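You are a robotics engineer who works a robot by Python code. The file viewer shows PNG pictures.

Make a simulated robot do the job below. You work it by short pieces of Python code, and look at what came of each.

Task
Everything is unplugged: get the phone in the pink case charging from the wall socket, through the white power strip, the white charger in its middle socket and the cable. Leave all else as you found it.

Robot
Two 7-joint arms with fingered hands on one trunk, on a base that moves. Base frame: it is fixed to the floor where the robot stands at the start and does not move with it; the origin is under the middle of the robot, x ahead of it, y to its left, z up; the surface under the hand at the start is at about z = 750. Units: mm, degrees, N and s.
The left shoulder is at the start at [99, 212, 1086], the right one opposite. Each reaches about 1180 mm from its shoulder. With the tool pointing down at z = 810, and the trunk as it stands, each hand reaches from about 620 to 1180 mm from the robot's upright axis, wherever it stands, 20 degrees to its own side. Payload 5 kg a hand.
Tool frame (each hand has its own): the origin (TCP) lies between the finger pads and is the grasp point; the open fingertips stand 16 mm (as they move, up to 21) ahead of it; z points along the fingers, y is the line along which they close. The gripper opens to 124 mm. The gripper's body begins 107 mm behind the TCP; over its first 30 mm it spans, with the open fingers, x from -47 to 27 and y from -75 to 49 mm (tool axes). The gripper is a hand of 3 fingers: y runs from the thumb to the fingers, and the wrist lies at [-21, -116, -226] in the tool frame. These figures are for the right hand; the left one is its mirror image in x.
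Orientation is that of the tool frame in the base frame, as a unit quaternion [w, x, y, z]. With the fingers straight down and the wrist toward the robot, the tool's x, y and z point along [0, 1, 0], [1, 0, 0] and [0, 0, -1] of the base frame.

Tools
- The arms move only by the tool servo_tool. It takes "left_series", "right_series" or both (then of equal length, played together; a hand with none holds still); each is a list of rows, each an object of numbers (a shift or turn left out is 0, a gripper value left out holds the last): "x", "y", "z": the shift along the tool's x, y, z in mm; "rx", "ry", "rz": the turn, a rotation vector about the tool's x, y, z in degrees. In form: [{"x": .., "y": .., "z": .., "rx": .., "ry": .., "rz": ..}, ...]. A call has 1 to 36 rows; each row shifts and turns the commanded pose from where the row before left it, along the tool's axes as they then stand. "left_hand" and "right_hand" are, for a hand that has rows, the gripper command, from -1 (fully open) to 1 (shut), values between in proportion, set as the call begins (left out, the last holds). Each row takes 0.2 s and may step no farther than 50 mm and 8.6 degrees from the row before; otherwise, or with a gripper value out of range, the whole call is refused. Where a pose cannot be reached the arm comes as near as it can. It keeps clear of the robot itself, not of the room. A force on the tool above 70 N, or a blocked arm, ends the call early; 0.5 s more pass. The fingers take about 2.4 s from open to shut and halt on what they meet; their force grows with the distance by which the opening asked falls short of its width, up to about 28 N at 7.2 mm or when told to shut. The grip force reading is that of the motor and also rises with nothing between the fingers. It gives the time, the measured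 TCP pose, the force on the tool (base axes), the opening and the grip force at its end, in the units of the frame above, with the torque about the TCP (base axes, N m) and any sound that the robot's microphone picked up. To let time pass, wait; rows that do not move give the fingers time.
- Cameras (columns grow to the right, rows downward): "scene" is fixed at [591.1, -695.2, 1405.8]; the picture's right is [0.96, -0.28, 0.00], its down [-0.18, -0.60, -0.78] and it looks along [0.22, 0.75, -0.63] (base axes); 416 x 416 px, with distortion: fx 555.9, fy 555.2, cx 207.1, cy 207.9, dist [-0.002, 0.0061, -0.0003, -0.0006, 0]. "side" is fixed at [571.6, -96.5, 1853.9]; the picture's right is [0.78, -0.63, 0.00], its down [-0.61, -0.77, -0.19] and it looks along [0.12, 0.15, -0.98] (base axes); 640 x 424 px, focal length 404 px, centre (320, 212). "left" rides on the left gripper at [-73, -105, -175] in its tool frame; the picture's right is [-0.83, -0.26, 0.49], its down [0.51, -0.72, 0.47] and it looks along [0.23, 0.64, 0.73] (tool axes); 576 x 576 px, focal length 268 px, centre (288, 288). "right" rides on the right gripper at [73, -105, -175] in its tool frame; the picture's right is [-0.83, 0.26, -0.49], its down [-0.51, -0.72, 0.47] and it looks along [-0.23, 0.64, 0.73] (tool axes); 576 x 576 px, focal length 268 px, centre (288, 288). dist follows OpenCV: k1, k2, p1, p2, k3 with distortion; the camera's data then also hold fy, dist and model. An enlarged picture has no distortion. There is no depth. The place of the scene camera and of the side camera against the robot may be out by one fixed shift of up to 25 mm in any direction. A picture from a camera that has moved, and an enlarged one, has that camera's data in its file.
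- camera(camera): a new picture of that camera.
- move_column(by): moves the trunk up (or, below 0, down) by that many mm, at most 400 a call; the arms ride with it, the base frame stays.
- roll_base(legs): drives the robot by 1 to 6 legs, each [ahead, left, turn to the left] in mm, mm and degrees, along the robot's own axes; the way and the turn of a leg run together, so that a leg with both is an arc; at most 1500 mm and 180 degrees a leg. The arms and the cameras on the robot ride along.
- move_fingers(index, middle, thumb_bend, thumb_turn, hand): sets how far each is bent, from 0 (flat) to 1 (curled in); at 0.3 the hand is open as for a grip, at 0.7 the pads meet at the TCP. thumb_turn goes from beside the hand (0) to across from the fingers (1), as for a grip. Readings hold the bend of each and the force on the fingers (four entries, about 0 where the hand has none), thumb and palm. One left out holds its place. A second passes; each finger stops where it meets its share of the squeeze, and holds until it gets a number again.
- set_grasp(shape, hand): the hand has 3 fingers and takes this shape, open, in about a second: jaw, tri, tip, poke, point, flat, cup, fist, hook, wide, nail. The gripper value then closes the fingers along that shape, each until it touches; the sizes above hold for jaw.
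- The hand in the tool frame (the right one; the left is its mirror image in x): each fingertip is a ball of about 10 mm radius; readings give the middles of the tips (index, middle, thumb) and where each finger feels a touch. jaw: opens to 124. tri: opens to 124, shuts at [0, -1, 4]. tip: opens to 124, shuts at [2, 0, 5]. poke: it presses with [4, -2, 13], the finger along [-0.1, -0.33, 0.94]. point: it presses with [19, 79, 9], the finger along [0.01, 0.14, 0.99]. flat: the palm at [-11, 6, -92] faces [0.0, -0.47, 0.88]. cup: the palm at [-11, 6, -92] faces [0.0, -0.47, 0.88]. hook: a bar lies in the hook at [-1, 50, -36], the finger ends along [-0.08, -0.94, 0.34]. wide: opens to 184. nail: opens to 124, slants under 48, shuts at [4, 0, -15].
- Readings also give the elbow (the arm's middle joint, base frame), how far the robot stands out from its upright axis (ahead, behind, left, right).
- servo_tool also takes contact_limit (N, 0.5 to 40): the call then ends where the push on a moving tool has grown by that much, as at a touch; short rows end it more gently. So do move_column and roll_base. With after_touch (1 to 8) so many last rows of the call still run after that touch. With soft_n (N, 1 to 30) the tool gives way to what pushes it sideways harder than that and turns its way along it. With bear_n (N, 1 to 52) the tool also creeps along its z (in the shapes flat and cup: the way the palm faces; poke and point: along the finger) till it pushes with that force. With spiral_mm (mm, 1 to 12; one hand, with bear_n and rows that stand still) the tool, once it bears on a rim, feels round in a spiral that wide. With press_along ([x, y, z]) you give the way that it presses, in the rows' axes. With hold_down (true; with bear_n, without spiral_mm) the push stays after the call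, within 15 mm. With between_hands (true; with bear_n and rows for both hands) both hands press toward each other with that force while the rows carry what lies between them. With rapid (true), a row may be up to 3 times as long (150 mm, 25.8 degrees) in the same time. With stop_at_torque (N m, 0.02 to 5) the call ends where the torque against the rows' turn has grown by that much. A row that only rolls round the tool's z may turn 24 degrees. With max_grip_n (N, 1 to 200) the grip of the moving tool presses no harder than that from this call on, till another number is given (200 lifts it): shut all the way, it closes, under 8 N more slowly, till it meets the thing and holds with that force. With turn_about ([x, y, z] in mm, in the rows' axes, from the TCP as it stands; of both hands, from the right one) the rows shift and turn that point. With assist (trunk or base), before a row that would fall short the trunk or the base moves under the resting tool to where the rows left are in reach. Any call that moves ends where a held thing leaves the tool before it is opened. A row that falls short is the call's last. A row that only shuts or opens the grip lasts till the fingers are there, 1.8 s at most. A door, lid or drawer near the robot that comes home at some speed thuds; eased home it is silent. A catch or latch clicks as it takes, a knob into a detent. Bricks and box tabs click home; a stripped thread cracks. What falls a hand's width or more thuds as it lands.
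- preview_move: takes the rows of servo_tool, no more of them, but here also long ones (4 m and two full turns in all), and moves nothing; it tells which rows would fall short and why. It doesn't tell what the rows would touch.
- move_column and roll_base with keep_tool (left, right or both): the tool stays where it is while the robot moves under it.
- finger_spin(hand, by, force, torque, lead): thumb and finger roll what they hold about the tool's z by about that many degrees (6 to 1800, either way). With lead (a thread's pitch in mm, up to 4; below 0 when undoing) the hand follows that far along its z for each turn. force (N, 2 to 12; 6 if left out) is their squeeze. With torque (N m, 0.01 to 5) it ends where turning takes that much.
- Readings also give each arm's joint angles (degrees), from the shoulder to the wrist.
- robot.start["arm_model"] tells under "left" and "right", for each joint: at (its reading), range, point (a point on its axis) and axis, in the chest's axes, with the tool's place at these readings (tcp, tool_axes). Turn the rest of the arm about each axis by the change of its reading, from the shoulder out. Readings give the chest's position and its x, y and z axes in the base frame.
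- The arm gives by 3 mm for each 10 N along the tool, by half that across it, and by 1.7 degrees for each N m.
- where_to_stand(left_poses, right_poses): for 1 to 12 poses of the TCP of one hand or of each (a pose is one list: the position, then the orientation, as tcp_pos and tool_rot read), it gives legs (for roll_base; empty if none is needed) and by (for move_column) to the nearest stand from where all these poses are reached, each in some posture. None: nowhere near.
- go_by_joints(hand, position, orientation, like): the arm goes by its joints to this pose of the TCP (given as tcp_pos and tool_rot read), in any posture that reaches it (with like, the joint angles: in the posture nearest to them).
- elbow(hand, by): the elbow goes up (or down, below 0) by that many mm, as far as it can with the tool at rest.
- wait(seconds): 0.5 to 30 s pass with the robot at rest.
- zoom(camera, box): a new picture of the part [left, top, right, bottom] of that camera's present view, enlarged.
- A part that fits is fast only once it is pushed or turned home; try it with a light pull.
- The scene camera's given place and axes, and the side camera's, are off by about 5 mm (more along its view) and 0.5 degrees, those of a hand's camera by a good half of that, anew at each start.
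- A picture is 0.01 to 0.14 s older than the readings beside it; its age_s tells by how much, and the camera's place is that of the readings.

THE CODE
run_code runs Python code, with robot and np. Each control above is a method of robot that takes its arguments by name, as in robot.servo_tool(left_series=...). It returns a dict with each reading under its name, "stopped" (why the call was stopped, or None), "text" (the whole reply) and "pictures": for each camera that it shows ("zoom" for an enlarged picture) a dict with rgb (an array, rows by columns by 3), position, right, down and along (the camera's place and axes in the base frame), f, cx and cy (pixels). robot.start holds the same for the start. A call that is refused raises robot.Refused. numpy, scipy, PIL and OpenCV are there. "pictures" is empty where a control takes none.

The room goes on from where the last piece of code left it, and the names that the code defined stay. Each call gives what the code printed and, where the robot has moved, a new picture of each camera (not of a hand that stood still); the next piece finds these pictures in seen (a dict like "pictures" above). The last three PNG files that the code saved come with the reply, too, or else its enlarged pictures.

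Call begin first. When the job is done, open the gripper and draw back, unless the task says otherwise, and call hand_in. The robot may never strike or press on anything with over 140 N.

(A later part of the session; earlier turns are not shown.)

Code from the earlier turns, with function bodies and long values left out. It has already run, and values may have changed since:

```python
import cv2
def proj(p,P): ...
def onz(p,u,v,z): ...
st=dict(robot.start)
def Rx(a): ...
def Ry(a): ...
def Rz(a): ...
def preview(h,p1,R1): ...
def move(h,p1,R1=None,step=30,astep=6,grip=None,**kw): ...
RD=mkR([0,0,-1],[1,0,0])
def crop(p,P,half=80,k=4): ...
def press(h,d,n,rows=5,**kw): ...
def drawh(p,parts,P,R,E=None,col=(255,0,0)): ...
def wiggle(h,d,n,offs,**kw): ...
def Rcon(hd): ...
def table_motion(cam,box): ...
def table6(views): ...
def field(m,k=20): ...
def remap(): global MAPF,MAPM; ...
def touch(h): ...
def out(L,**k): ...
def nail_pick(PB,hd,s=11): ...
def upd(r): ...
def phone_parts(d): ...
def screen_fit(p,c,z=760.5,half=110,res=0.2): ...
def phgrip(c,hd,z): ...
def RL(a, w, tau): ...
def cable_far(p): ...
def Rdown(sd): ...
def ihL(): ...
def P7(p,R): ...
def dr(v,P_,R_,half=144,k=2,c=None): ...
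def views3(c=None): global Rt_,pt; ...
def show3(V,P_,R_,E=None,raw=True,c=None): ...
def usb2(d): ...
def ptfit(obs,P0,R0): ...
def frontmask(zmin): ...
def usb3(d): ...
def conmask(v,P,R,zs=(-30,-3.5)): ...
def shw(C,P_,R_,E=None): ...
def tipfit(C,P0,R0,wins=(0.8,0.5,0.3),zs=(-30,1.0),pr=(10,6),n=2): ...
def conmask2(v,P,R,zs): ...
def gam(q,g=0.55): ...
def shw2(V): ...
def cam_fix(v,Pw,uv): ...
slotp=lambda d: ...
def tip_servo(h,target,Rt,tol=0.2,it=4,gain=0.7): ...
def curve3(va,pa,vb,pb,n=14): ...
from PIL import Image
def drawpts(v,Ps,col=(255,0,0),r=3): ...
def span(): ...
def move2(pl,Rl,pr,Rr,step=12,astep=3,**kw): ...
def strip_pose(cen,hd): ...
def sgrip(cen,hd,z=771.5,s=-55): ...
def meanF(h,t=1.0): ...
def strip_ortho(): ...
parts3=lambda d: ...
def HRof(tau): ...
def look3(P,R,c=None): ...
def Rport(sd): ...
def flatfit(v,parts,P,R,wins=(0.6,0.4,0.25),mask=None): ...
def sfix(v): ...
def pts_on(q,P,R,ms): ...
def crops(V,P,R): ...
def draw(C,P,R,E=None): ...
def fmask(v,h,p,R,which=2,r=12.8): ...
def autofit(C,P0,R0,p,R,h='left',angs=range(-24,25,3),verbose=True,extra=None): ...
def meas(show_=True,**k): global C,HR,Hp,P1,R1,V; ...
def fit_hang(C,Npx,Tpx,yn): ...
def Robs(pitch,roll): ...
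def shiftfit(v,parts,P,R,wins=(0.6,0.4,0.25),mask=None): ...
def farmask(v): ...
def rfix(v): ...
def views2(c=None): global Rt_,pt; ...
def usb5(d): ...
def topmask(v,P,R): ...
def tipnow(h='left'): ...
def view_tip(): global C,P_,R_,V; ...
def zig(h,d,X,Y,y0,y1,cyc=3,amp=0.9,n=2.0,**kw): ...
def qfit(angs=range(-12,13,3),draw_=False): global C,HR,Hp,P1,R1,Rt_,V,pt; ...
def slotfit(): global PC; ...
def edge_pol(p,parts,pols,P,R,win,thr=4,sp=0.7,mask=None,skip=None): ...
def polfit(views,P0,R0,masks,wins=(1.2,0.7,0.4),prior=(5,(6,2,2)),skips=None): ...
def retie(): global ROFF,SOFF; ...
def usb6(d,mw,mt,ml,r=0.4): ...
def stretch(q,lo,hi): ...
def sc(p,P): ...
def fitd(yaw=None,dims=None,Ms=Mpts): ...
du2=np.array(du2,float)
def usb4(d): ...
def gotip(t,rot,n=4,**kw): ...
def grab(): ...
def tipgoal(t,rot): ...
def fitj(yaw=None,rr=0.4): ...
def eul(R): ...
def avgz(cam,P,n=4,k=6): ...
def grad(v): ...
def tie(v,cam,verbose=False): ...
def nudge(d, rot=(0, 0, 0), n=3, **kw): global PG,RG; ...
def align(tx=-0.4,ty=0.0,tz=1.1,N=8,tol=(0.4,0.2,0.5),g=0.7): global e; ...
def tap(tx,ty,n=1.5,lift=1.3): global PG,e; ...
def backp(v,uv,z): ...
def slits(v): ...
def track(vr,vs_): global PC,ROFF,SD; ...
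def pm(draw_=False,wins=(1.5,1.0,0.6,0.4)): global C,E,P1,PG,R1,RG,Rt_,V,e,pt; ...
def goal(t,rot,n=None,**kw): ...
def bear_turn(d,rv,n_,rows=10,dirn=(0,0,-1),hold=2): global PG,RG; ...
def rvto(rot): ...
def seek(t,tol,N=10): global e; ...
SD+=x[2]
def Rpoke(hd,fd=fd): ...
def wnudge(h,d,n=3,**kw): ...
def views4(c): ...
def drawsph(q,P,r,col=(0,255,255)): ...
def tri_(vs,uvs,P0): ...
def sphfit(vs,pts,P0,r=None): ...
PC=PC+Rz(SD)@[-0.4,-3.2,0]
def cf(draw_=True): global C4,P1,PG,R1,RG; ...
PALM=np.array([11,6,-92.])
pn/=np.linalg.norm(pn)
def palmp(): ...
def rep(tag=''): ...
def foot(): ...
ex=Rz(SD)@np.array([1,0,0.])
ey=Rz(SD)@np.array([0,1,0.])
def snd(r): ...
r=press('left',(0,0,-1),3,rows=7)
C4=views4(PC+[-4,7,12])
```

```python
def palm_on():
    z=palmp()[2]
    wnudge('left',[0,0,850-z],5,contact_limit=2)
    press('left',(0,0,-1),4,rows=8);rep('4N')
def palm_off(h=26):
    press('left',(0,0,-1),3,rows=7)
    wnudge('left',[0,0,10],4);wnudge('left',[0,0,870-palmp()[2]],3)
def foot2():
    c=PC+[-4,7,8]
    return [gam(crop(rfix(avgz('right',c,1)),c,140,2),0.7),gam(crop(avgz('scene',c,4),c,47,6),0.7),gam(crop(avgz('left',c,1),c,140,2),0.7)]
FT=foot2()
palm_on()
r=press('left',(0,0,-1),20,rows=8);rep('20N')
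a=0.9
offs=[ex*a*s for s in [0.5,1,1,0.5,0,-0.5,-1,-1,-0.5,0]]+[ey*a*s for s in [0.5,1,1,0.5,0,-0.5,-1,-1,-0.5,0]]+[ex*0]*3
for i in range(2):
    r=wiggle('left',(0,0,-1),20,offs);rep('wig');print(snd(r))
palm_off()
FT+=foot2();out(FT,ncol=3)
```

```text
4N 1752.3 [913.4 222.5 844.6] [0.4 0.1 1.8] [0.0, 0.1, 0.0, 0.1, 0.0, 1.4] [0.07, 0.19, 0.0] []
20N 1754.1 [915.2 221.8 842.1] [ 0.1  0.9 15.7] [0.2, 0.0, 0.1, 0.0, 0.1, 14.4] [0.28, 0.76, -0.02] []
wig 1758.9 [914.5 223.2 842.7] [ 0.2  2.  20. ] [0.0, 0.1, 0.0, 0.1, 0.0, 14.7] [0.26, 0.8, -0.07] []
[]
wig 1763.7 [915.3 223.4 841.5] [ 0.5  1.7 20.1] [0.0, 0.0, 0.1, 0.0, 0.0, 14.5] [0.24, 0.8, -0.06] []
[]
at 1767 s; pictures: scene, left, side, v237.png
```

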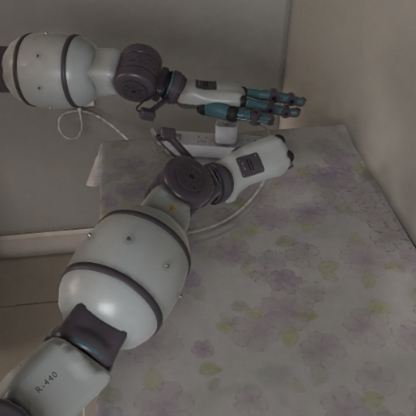

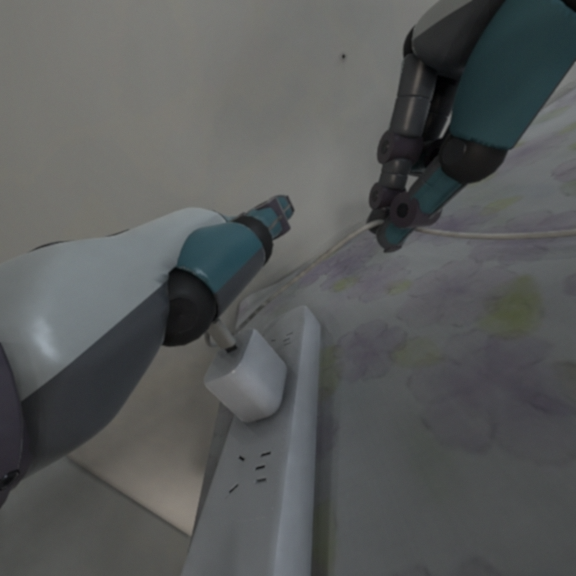

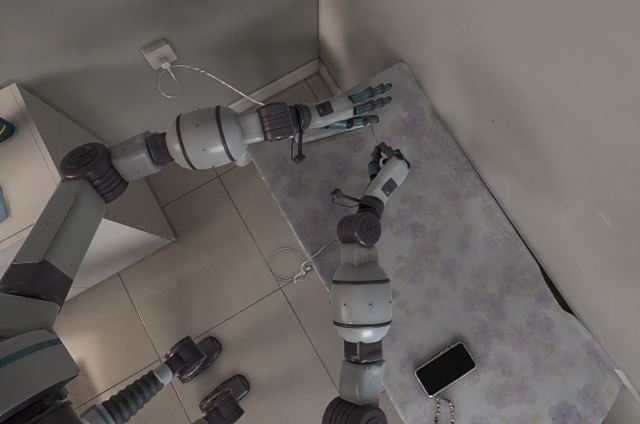

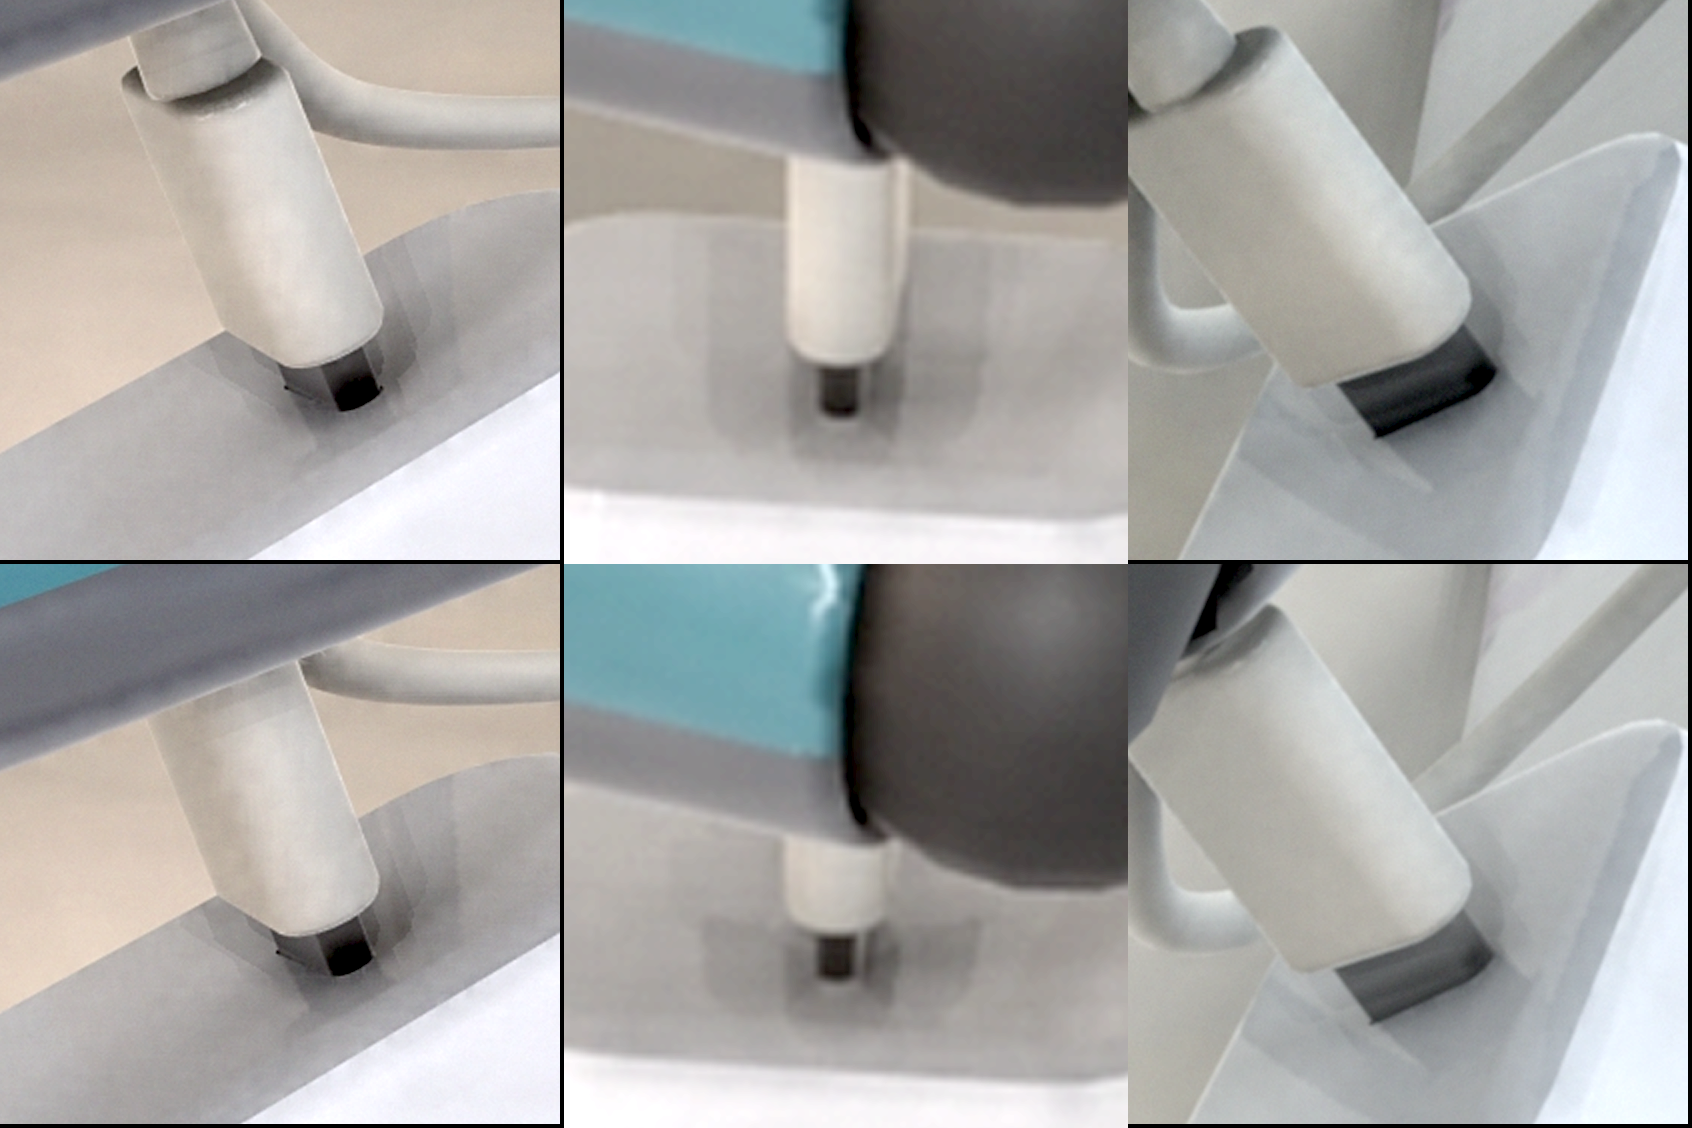

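```python
wnudge('left',[0,0,90],4)
r=upd(robot.set_grasp(shape='fist',hand='left'))
CAML=np.array([-73,-105,-175.])
def camto(h,cpos,R,**kw):
    c=CAML*np.array([1 if h=='left' else -1,1,1]);return move(h,np.array(cpos)-R@c,R,**kw)
Rt_=Rz(-5)@Ry(8)@RD
cpos=np.array([900,212,1035.])
print(cpos-Rt_@CAML)
preview('left',cpos-Rt_@CAML,Rt_) if 0 else None
camto('left',cpos+[0,0,30],Rt_,step=25,astep=5)
camto('left',cpos,Rt_,step=10,contact_limit=3)
c=np.array([914,222,835.])
vt=avgz('left',c,3);print(vt['position'])
out([gam(crop(vt,c,280,2),0.8)])
```

```text
[985.68 277.78 847.09]
[ 898.64  210.75 1036.1 ]
at 1773 s; pictures: scene, left, side, v238.png
```

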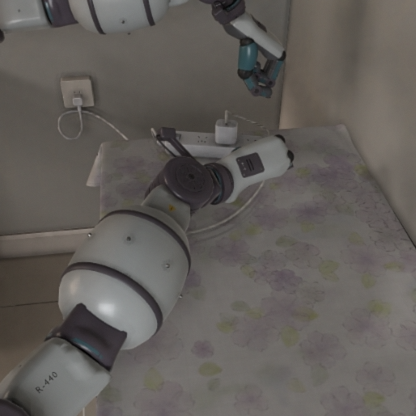

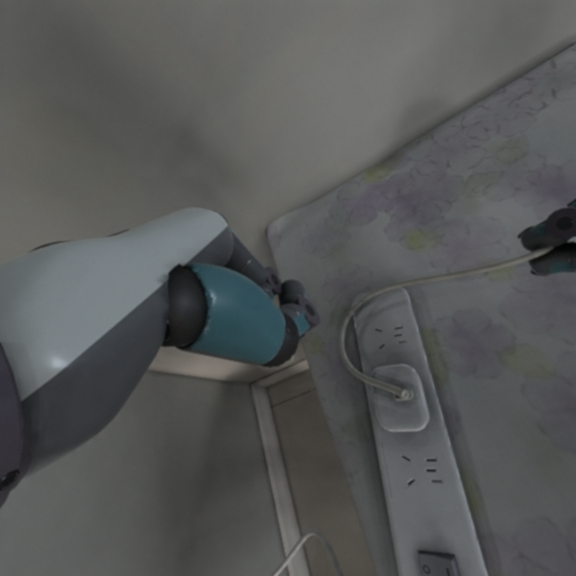

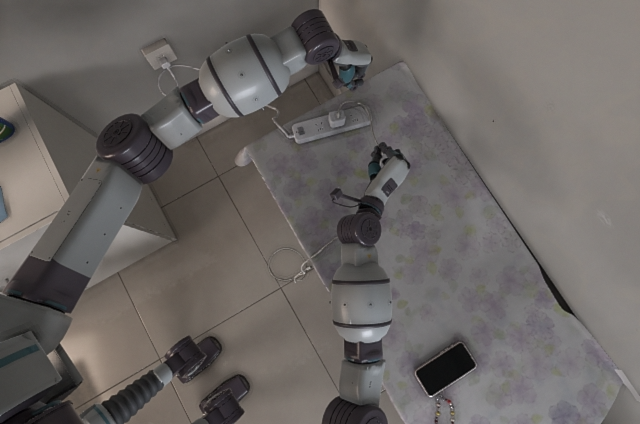

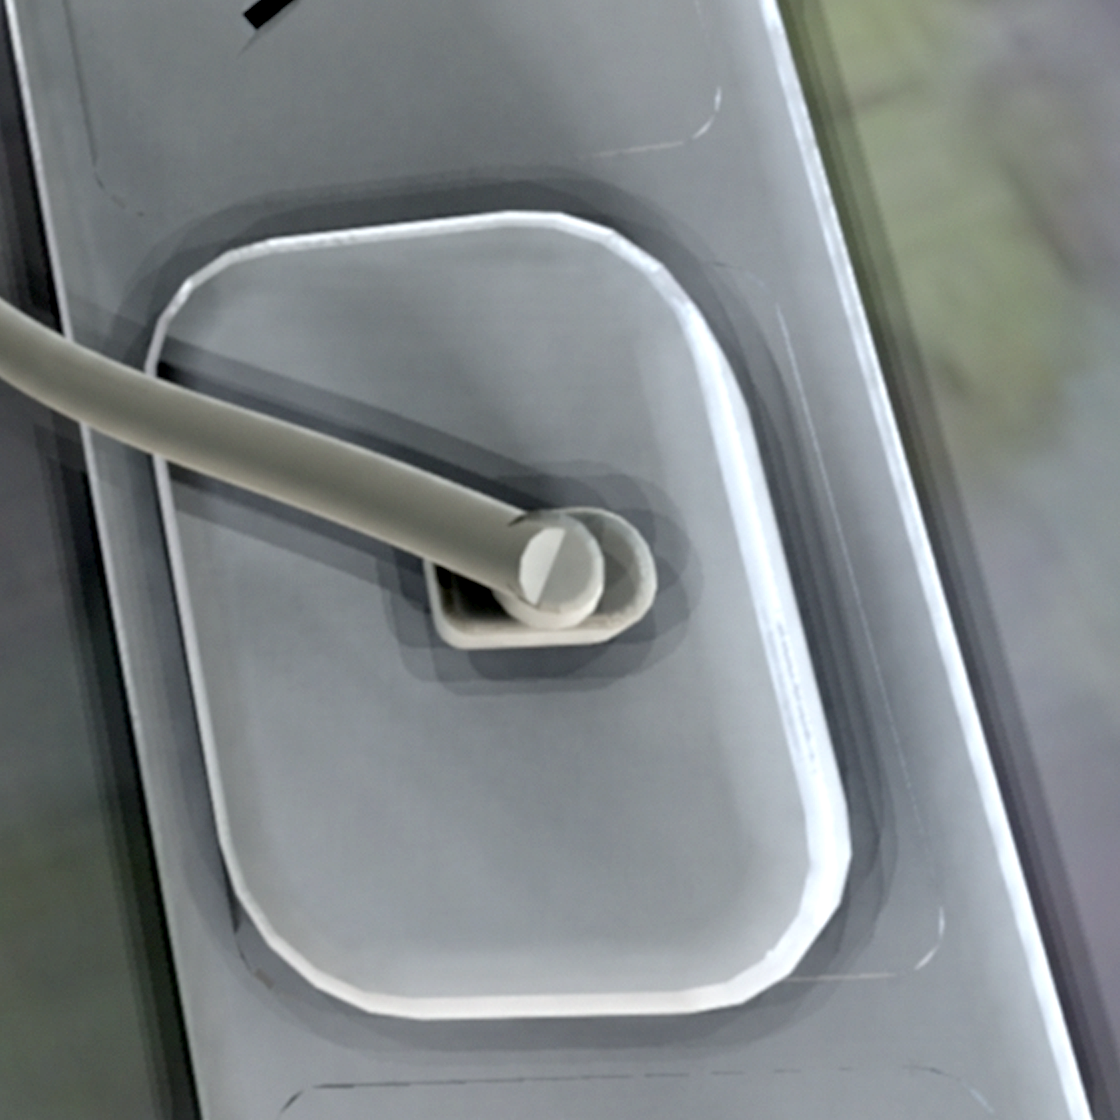

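```python
def rectif(p,c,z,hd,half=(25,25),res=0.06,g=1.0):
    us=np.arange(-half[1],half[1],res);vs=np.arange(-half[0],half[0],res)
    U,V=np.meshgrid(us+res/2,vs+res/2)
    Q=np.stack([-V.ravel(),-U.ravel(),np.zeros(U.size)],1)@Rz(hd).T+[c[0],c[1],z]
    uv=proj(p,Q).astype(np.float32)-0.5
    im=cv2.remap(np.asarray(p['rgb']),uv[:,0].reshape(U.shape),uv[:,1].reshape(U.shape),cv2.INTER_CUBIC)
    return np.clip(im.astype(float)*g,0,255).astype(np.uint8)
q=gam(vt,0.8)
cc=onz(vt,proj(vt,c),830) if 0 else c
ims=[]
for z in (822,844):
    im=rectif(q,c,z,-16)
    for k in range(0,im.shape[0],50):
        im[k,::4]=(255,0,0);im[::4,k]=(255,0,0)
    ims.append(im)
Image.fromarray(np.hstack(ims)).save('r1.png')
```

```text
at 1773 s; pictures: r1.png
```

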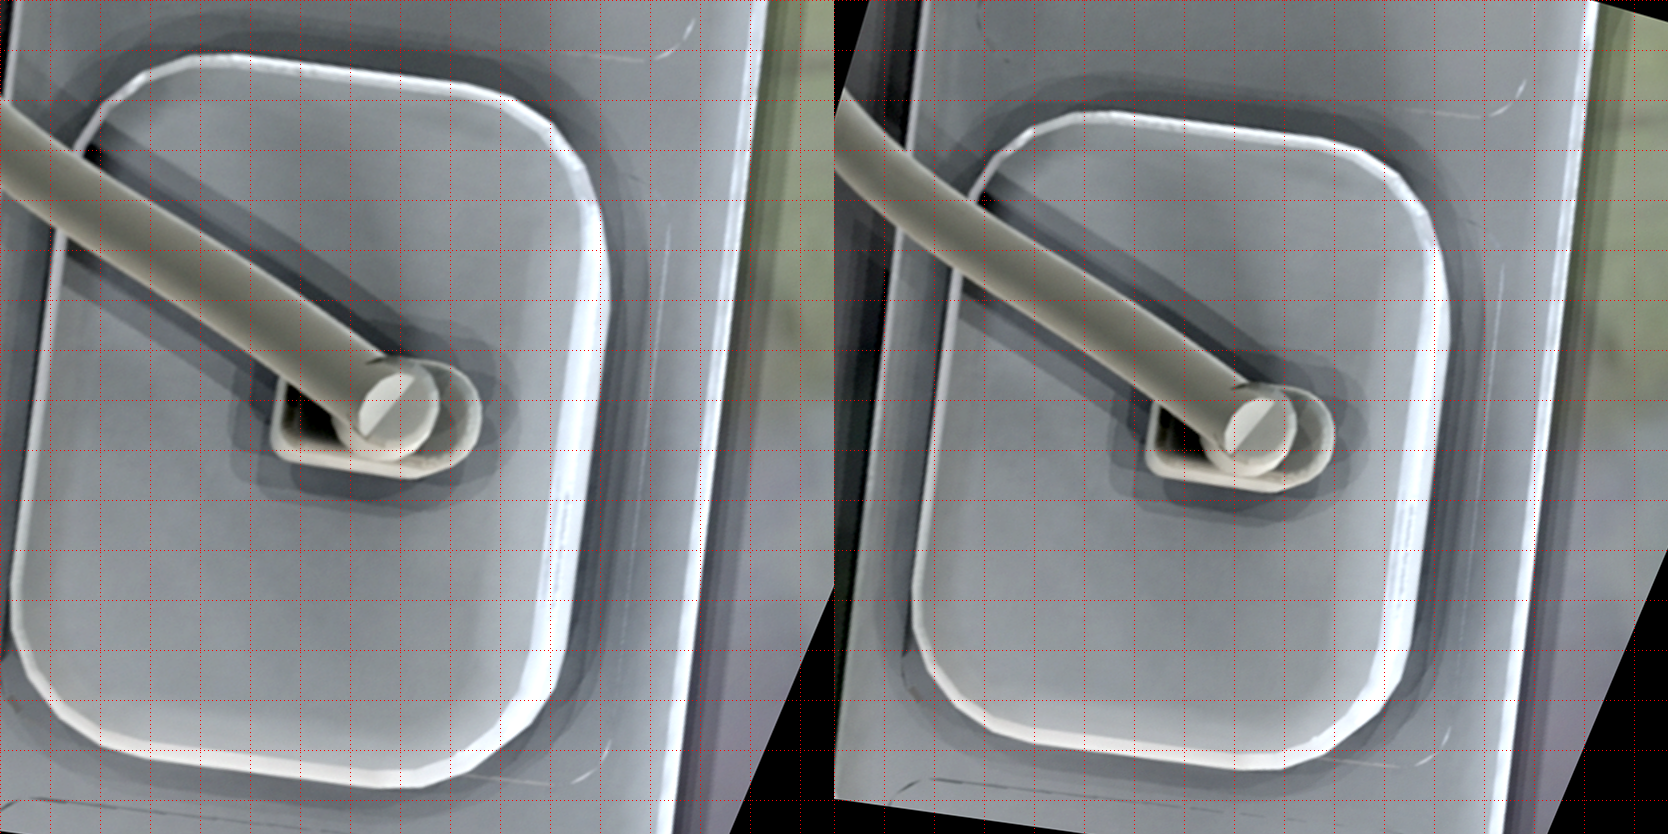

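```python
SD=-23.
ex=Rz(SD)@np.array([1,0,0.]);ey=Rz(SD)@np.array([0,1,0.])
Rt2=Rz(-23)@Ry(-25)@RD
cpos=np.array([914,222,835.])-150*ex+[0,0,70]+ey*0
tp=cpos-Rt2@CAML;print(tp)
vtop=vt
vr_=rfix(avgz('right',c,2));vs_=avgz('scene',c,6)
C4=[gam(crop(vr_,c,190,2),0.7),gam(crop(vs_,c,63,6),0.7),gam(crop(vtop,c,190,2),0.7),gam(crop(avgz('side',c,4),c,48,8),0.7)]
R0=Rz(SD)@Rx(10)@np.array([[0,1,0],[1,0,0],[0,0,-1.]])
P1,R1,E=polfit(C4[:2],np.array([913.3,221.5,828.]),R0,[None]*3,wins=(2,1.5,1.0,0.6,0.4),prior=(5,(10,10,1)),skips=[lambda k,q,n:k==1]*3)
print(P1,eul(R1),'tip',P1+6.9*R1[:,2],'top',P1-26.4*R1[:,2])
out([drawh(q,usb5(du2),P1,R1) for q in C4],ncol=2)
```

```text
[960.12 281.73 790.77]
[912.99 221.28 826.7 ] [ 9.4 -0.3  0.6] tip [913.45 222.3  819.89] top [911.23 217.36 852.75]
at 1773 s; pictures: v239.png
```

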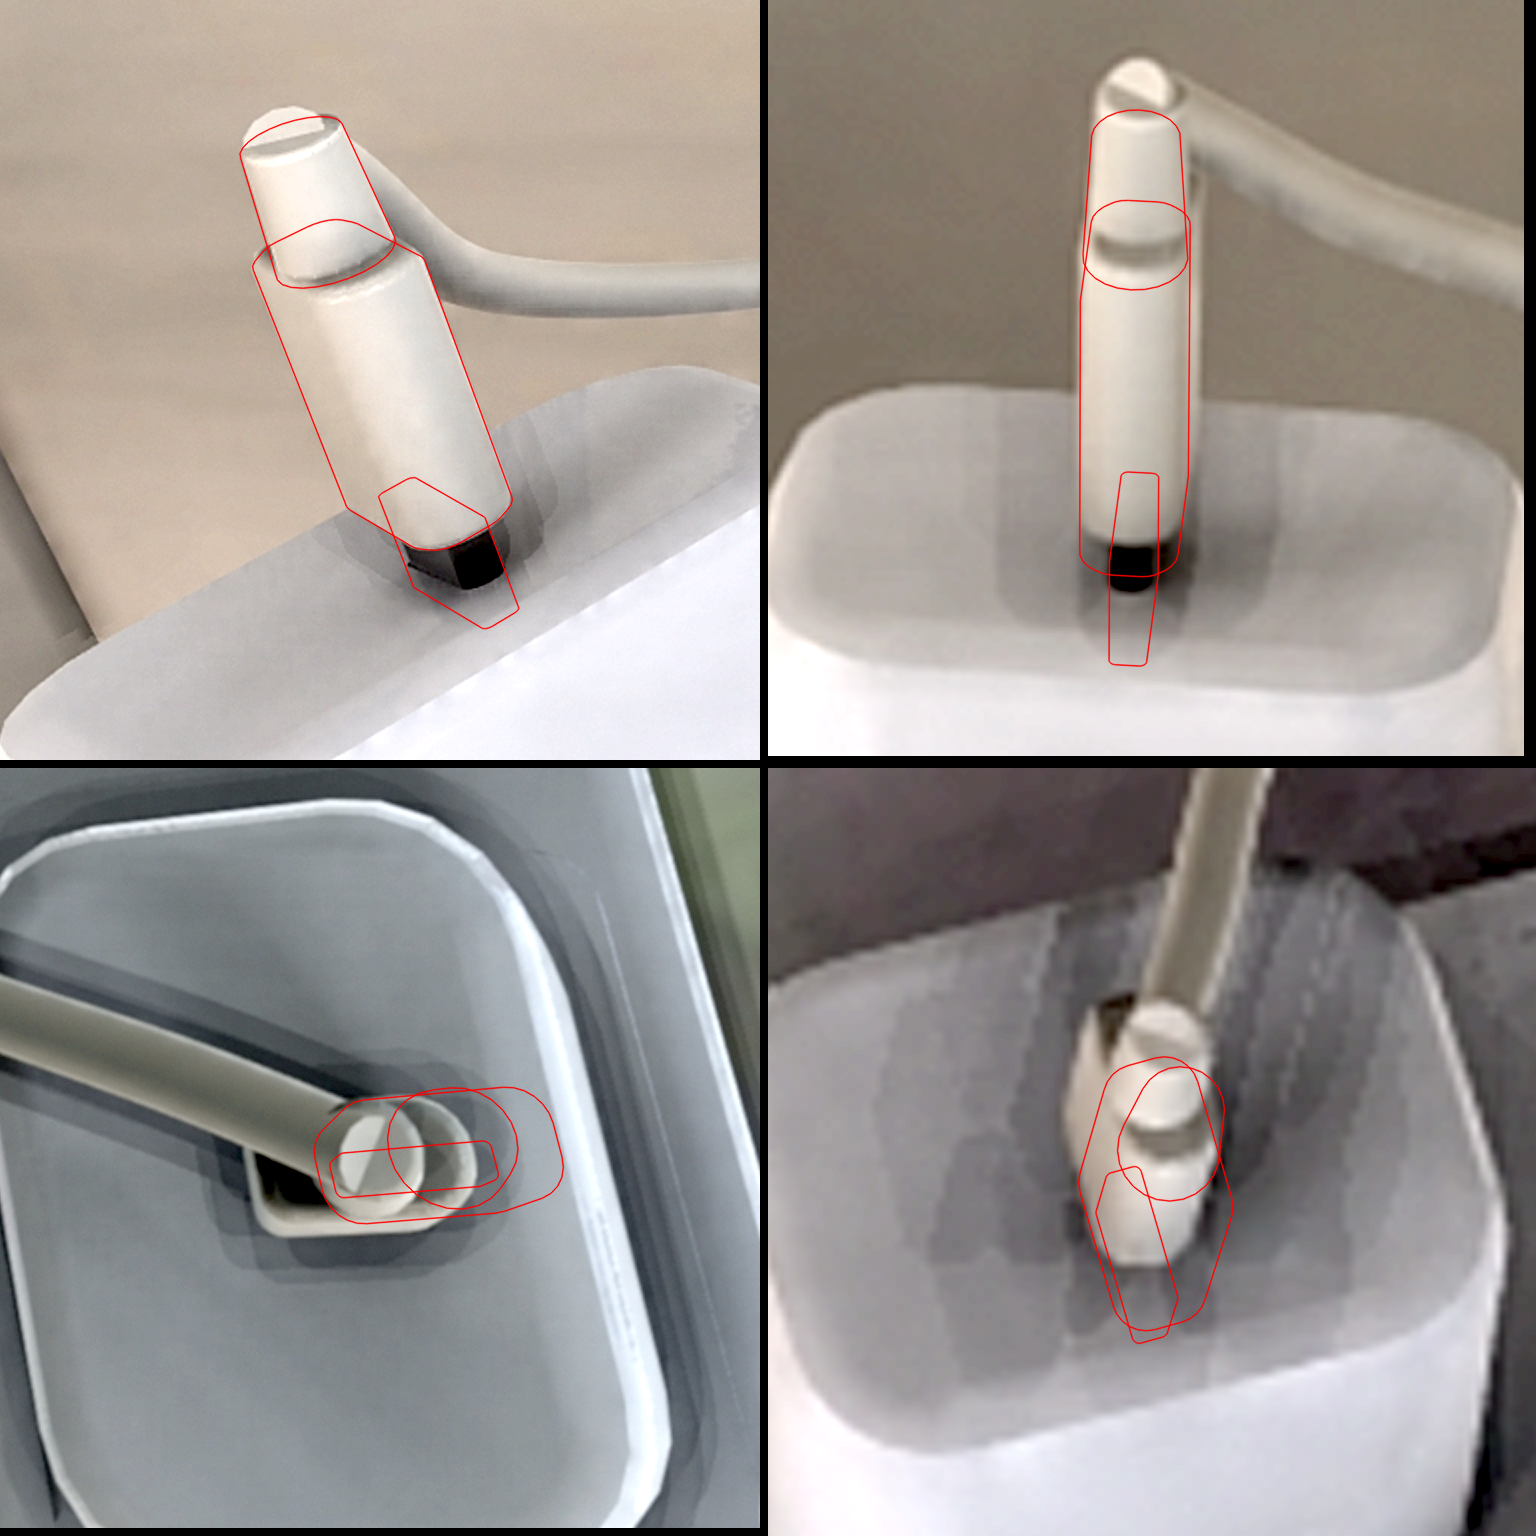

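```python
def cfit(R0=None,P0=None,show=True):
    global P1,R1,C4
    c=np.array([913.3,221.5,836.]) if P0 is None else P0+[0,0,10]
    C4=[gam(crop(rfix(avgz('right',c,2)),c,190,2),0.7),gam(crop(avgz('scene',c,5),c,63,6),0.7),gam(crop(avgz('left',c,1),c,190,2),0.7)]
    return C4
wnudge('left',[0,0,110],5)
r=upd(robot.set_grasp(shape='flat',hand='left'))
Rpa=Rpoke(-20,pn)
tgt=np.array([912.,221,905])-Rpa@PALM
move('left',tgt+[0,0,60],Rpa,step=20,astep=5)
move('left',tgt,Rpa,step=10,contact_limit=3)
move('left',tgt-[0,0,35],Rpa,step=7,contact_limit=3)
F0=meanF('left',1.0);M0=np.array(st['left_moment']);print(F0,M0,palmp())
FT=foot2()
palm_on()
r=press('left',(0,0,-1),14,rows=8);rep('14N')
for i in range(5):
    r=wiggle('left',(0,0,-1),14,[ey*0.4,ey*0.8]+[ey*1.1]*4);rep('y+1')
palm_off()
FT+=foot2();out(FT,ncol=3)
```

```text
[-0.12 -0.22 -0.38] [-0.02  0.    0.03] [912.5  220.43 870.14]
4N 1786.7 [913.1 221.2 845.5] [0.1 0.6 2.8] [0.1, 0.1, 0.0, 0.0, 0.1, 1.8] [0.05, 0.12, -0.03] []
14N 1788.5 [912.9 221.7 843. ] [-0.1  1.  11.5] [0.0, 0.0, 0.0, 0.0, 0.0, 9.6] [0.25, 0.45, -0.05] []
y+1 1790.0 [913.  221.4 843.6] [-0.2  0.2 14.6] [0.0, 0.0, 0.0, 0.1, 0.1, 9.4] [0.37, 0.4, 0.01] []
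y+1 1791.3 [913.5 222.2 843.3] [-0.7  0.1 13.9] [0.0, 0.1, 0.0, 0.0, 0.0, 9.4] [0.34, 0.42, 0.01] []
y+1 1792.7 [913.  223.4 842.4] [-0.3 -0.7 14.4] [0.1, 0.0, 0.0, 0.0, 0.0, 9.7] [0.39, 0.48, 0.04] []
y+1 1794.3 [915.2 225.1 842.4] [-0.2 -1.  14.3] [0.1, 0.1, 0.0, 0.0, 0.0, 9.0] [0.44, 0.46, 0.04] []
y+1 1796.0 [913.6 227.  843.2] [-0.7 -1.  14.3] [0.0, 0.1, 0.0, 0.0, 0.0, 8.3] [0.33, 0.37, 0.03] []
at 1800 s; pictures: scene, left, side, v240.png
```

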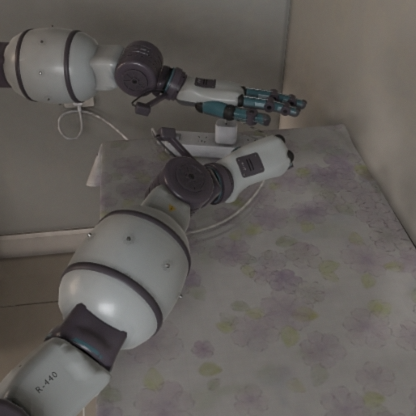

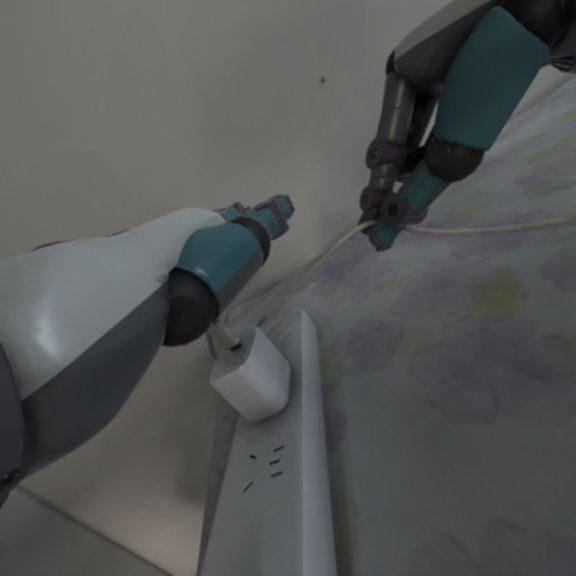

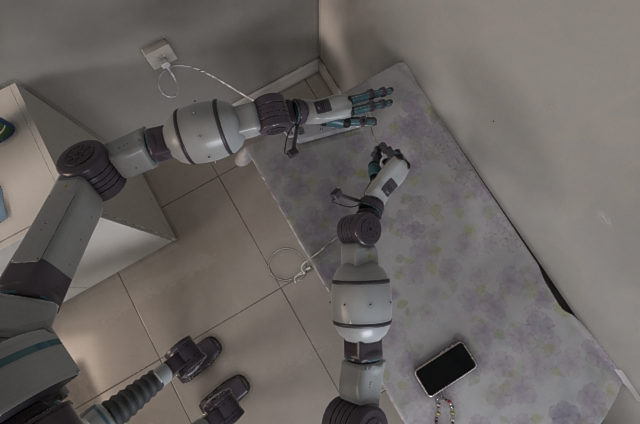

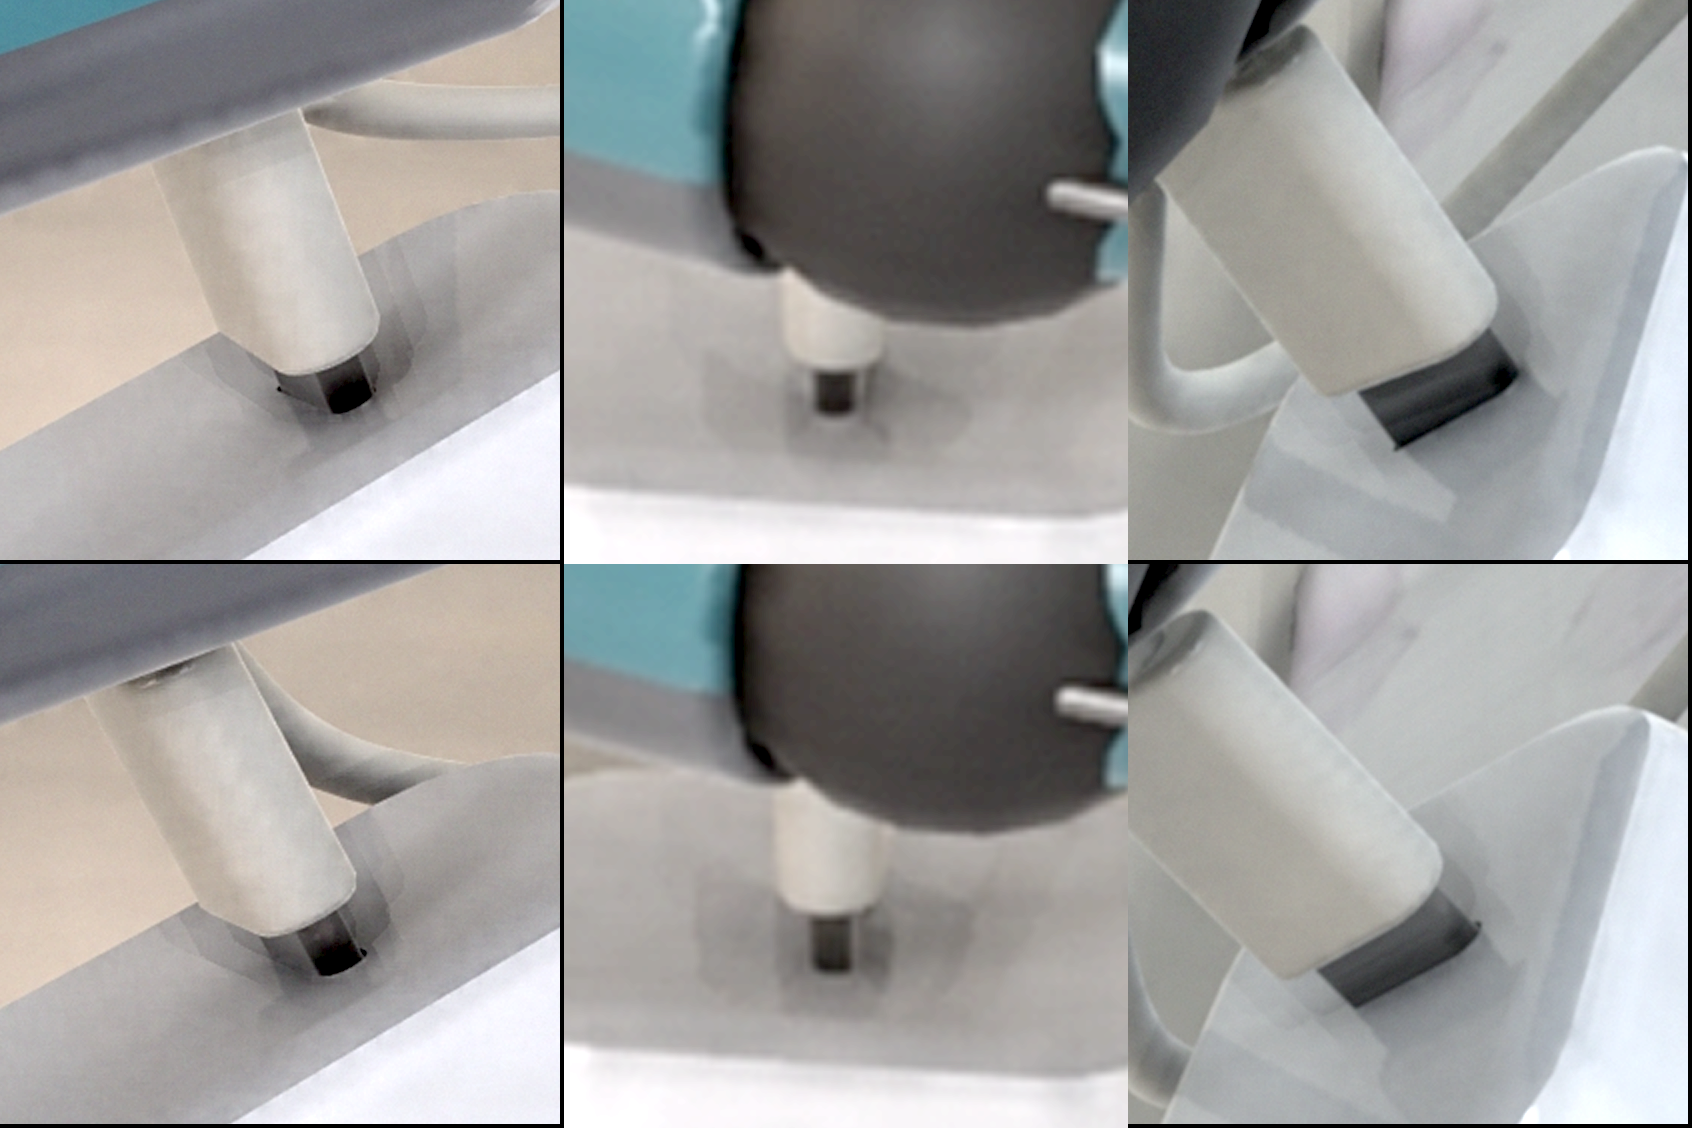

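```python
def vrect(p,c,hd,half=(12,10),res=0.04,dx=0,zc=7):
    e2=Rz(hd)@[0,1,0];e1=Rz(hd)@[1,0,0]
    us=np.arange(-half[1],half[1],res);vs=np.arange(-half[0],half[0],res)
    U,V=np.meshgrid(us+res/2,vs+res/2)
    Q=np.array(c)+dx*e1-U.ravel()[:,None]*e2+(zc-V.ravel())[:,None]*np.array([0,0,1.])
    uv=proj(p,Q).astype(np.float32)-0.5
    im=cv2.remap(np.asarray(p['rgb']),uv[:,0].reshape(U.shape),uv[:,1].reshape(U.shape),cv2.INTER_CUBIC)
    for k in range(0,im.shape[0],25): im[k,::5]=(255,0,0)
    for k in range(0,im.shape[1],25): im[::5,k]=(255,0,0)
    return im
ims=[]
for q,uv in [(FT[2],(1455-1128,412)),(FT[5],(1415-1128,972-564))]:
    P=onz(q,np.array(uv,float),822);print(P,q['position'])
    ims.append(vrect(q,P,SD,half=(14,12)))
Image.fromarray(np.hstack(ims)).save('r1.png')
```

```text
Traceback (most recent call last):
  File "code369", line 13, in <module>
    P=onz(q,np.array(uv,float),822);print(P,q['position'])
TypeError: onz() missing 1 required positional argument: 'z'
at 1800 s; pictures: none, as the robot has not moved
```

```python
ims=[]
for q,uv in [(FT[2],(1455-1128,412)),(FT[5],(1415-1128,972-564))]:
    P=onz(q,uv[0],uv[1],822);print(P,q['position'])
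    ims.append(vrect(q,P,SD,half=(14,12)))
Image.fromarray(np.hstack(ims)).save('r1.png')
```

```text
[914.98 225.01 822.  ] [754.26 186.31 890.34]
[918.61 226.96 822.  ] [757.26 193.1  892.05]
at 1800 s; pictures: r1.png
```

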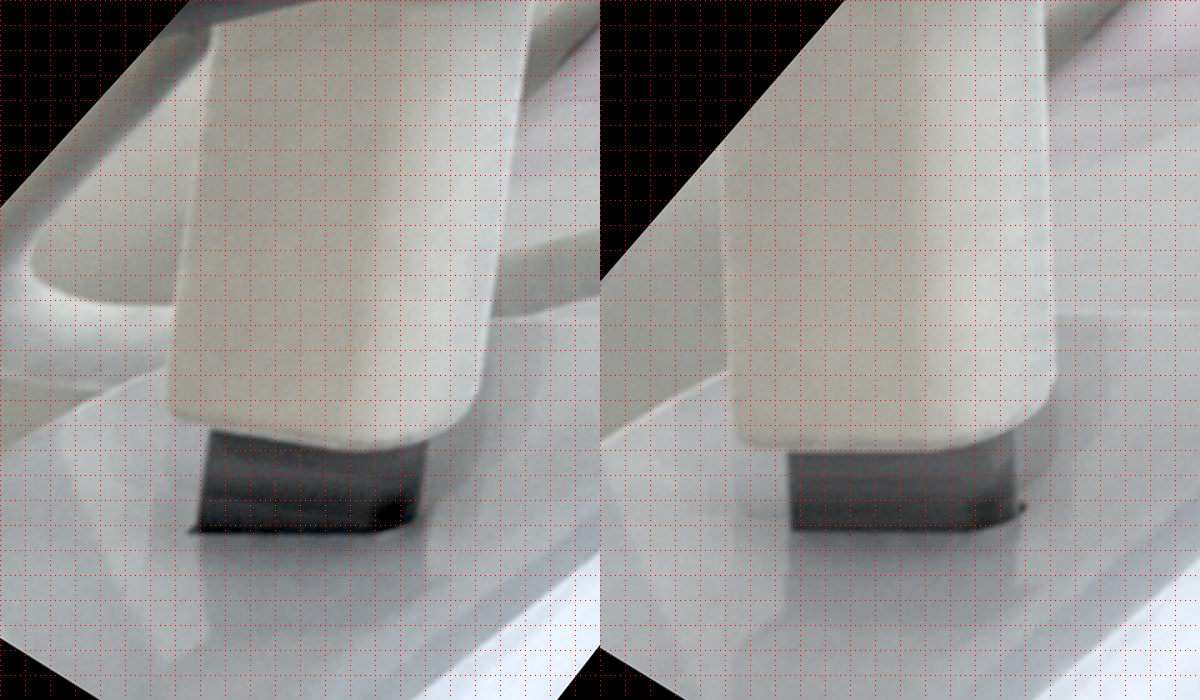

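```python
def footL():
    c=np.array([914,223,829.]);q=gam(crop(avgz('left',c,2),c,200,2),0.7)
    return q
palm_on()
pA=palmp()
def rockpress(n,a=1.2,b=0.0,cyc=2):
    offs=[]
    for _ in range(cyc):
        offs+=[-ey*a*s for s in [0.5,1,1,0.5,0,-0.5,-1,-1,-0.5,0]]
        if b: offs+=[ex*b*s for s in [0.7,1,0,-1,-0.7,0]]
    offs+=[ex*0]*3
    r=wiggle('left',(0,0,-1),n,offs);rep('rock%d'%n)
r=wiggle('left',(0,0,-1),12,[-ey*0.3,-ey*0.6]+[-ey*0.6]*4);rep('12N')
r=press('left',(0,0,-1),20,rows=6);rep('20N')
rockpress(20)
r=press('left',(0,0,-1),28,rows=6);rep('28N')
rockpress(28)
palm_off()
FT=foot2();q=footL();P=onz(q,*proj(q,np.array([916,225,822.])),822)
out(FT+[dict(q,rgb=vrect(q,P,SD,half=(11,11)))],ncol=2)
```

```text
4N 1802.9 [915.4 227.1 844.9] [0.2 0.3 2.3] [0.0, 0.1, 0.0, 0.0, 0.1, 1.6] [0.09, 0.15, -0.02] []
12N 1804.3 [913.8 225.2 842.7] [-0.2  0.2 10.7] [0.1, 0.1, 0.0, 0.0, 0.0, 7.3] [0.25, 0.34, -0.02] []
20N 1805.7 [915.5 225.6 841.3] [-0.5  0.4 17.6] [0.0, 0.0, 0.0, 0.0, 0.0, 13.6] [0.42, 0.54, 0.05] []
rock20 1810.5 [915.5 225.7 840.6] [-0.8  1.5 20.7] [0.0, 0.1, 0.0, 0.0, 0.0, 14.5] [0.28, 0.72, -0.01] []
28N 1811.9 [915.2 226.8 839.7] [-0.8  2.4 25.6] [0.1, 0.0, 0.0, 0.0, 0.0, 20.8] [0.45, 1.01, -0.09] []
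rock28 1816.8 [915.1 228.1 832.9] [-0.1  5.  28.1] [0.0, 0.0, 0.0, 0.0, 0.0, 29.1] [0.14, 1.14, -0.19] []
at 1821 s; pictures: scene, side, v241.png
```

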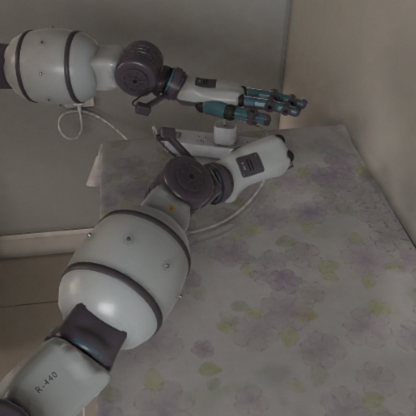

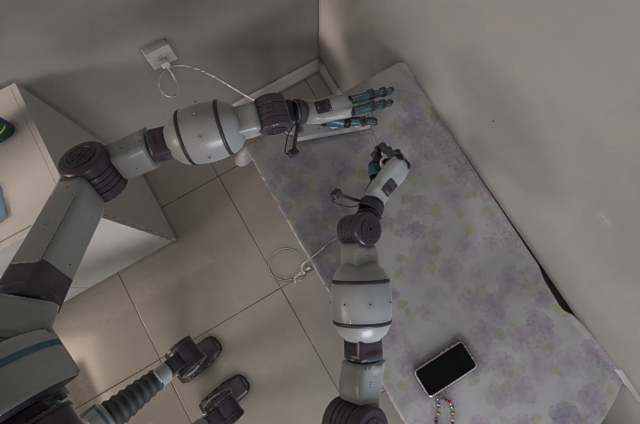

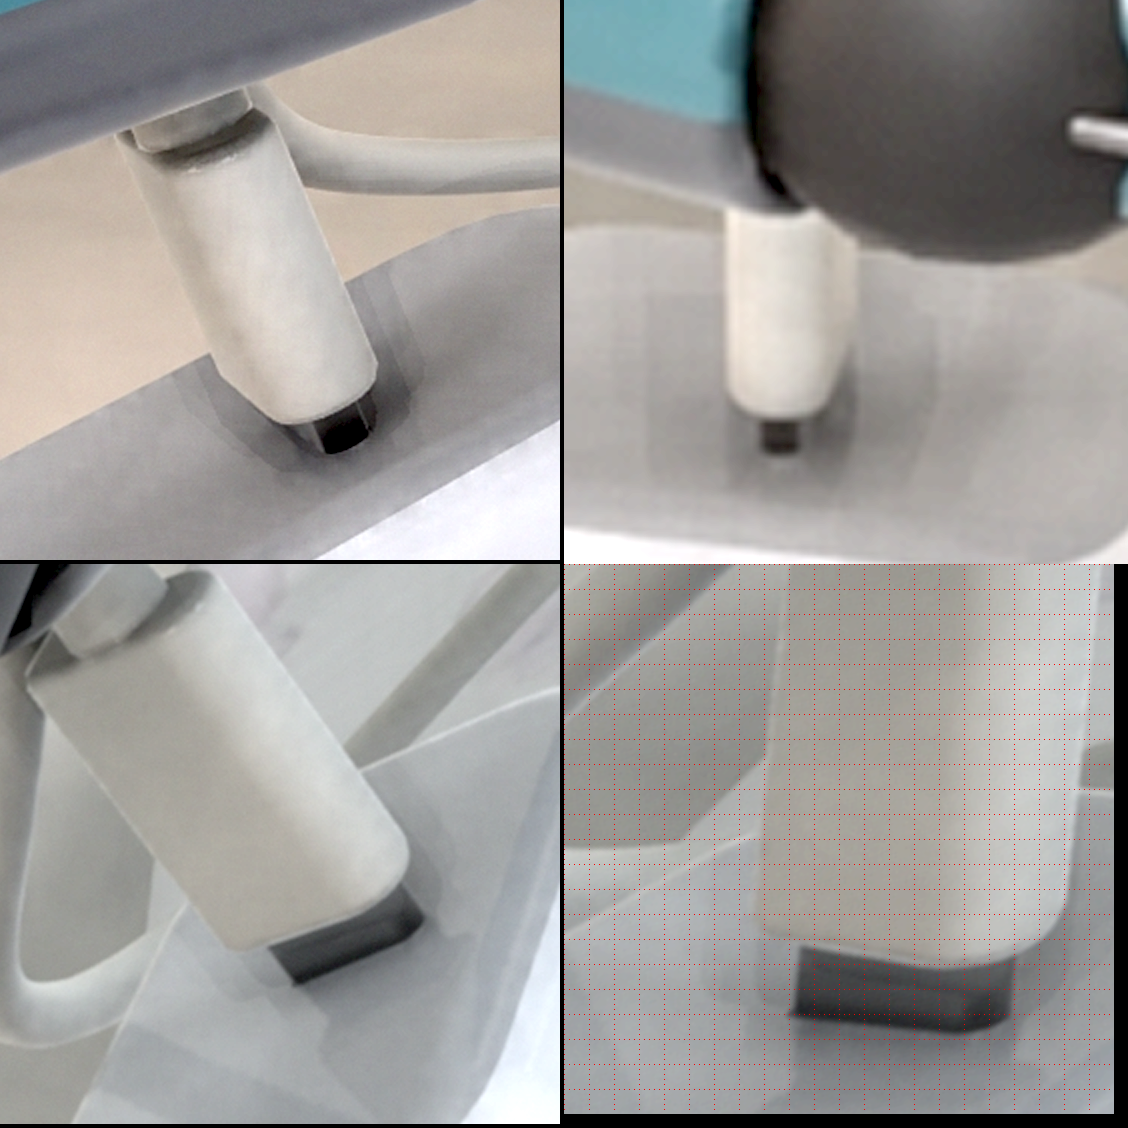

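```python
wnudge('left',[-20,0,90],5)
c=np.array([912,222,800.])
ims=[gam(avgz('right',c,1,k=2),0.7),gam(avgz('scene',c,3,k=4),0.7),gam(avgz('left',c,1,k=1.6),0.7),gam(avgz('side',c,2,k=5),0.7)]
out(ims,ncol=2)
```

```text
at 1822 s; pictures: scene, left, side, v242.png
```

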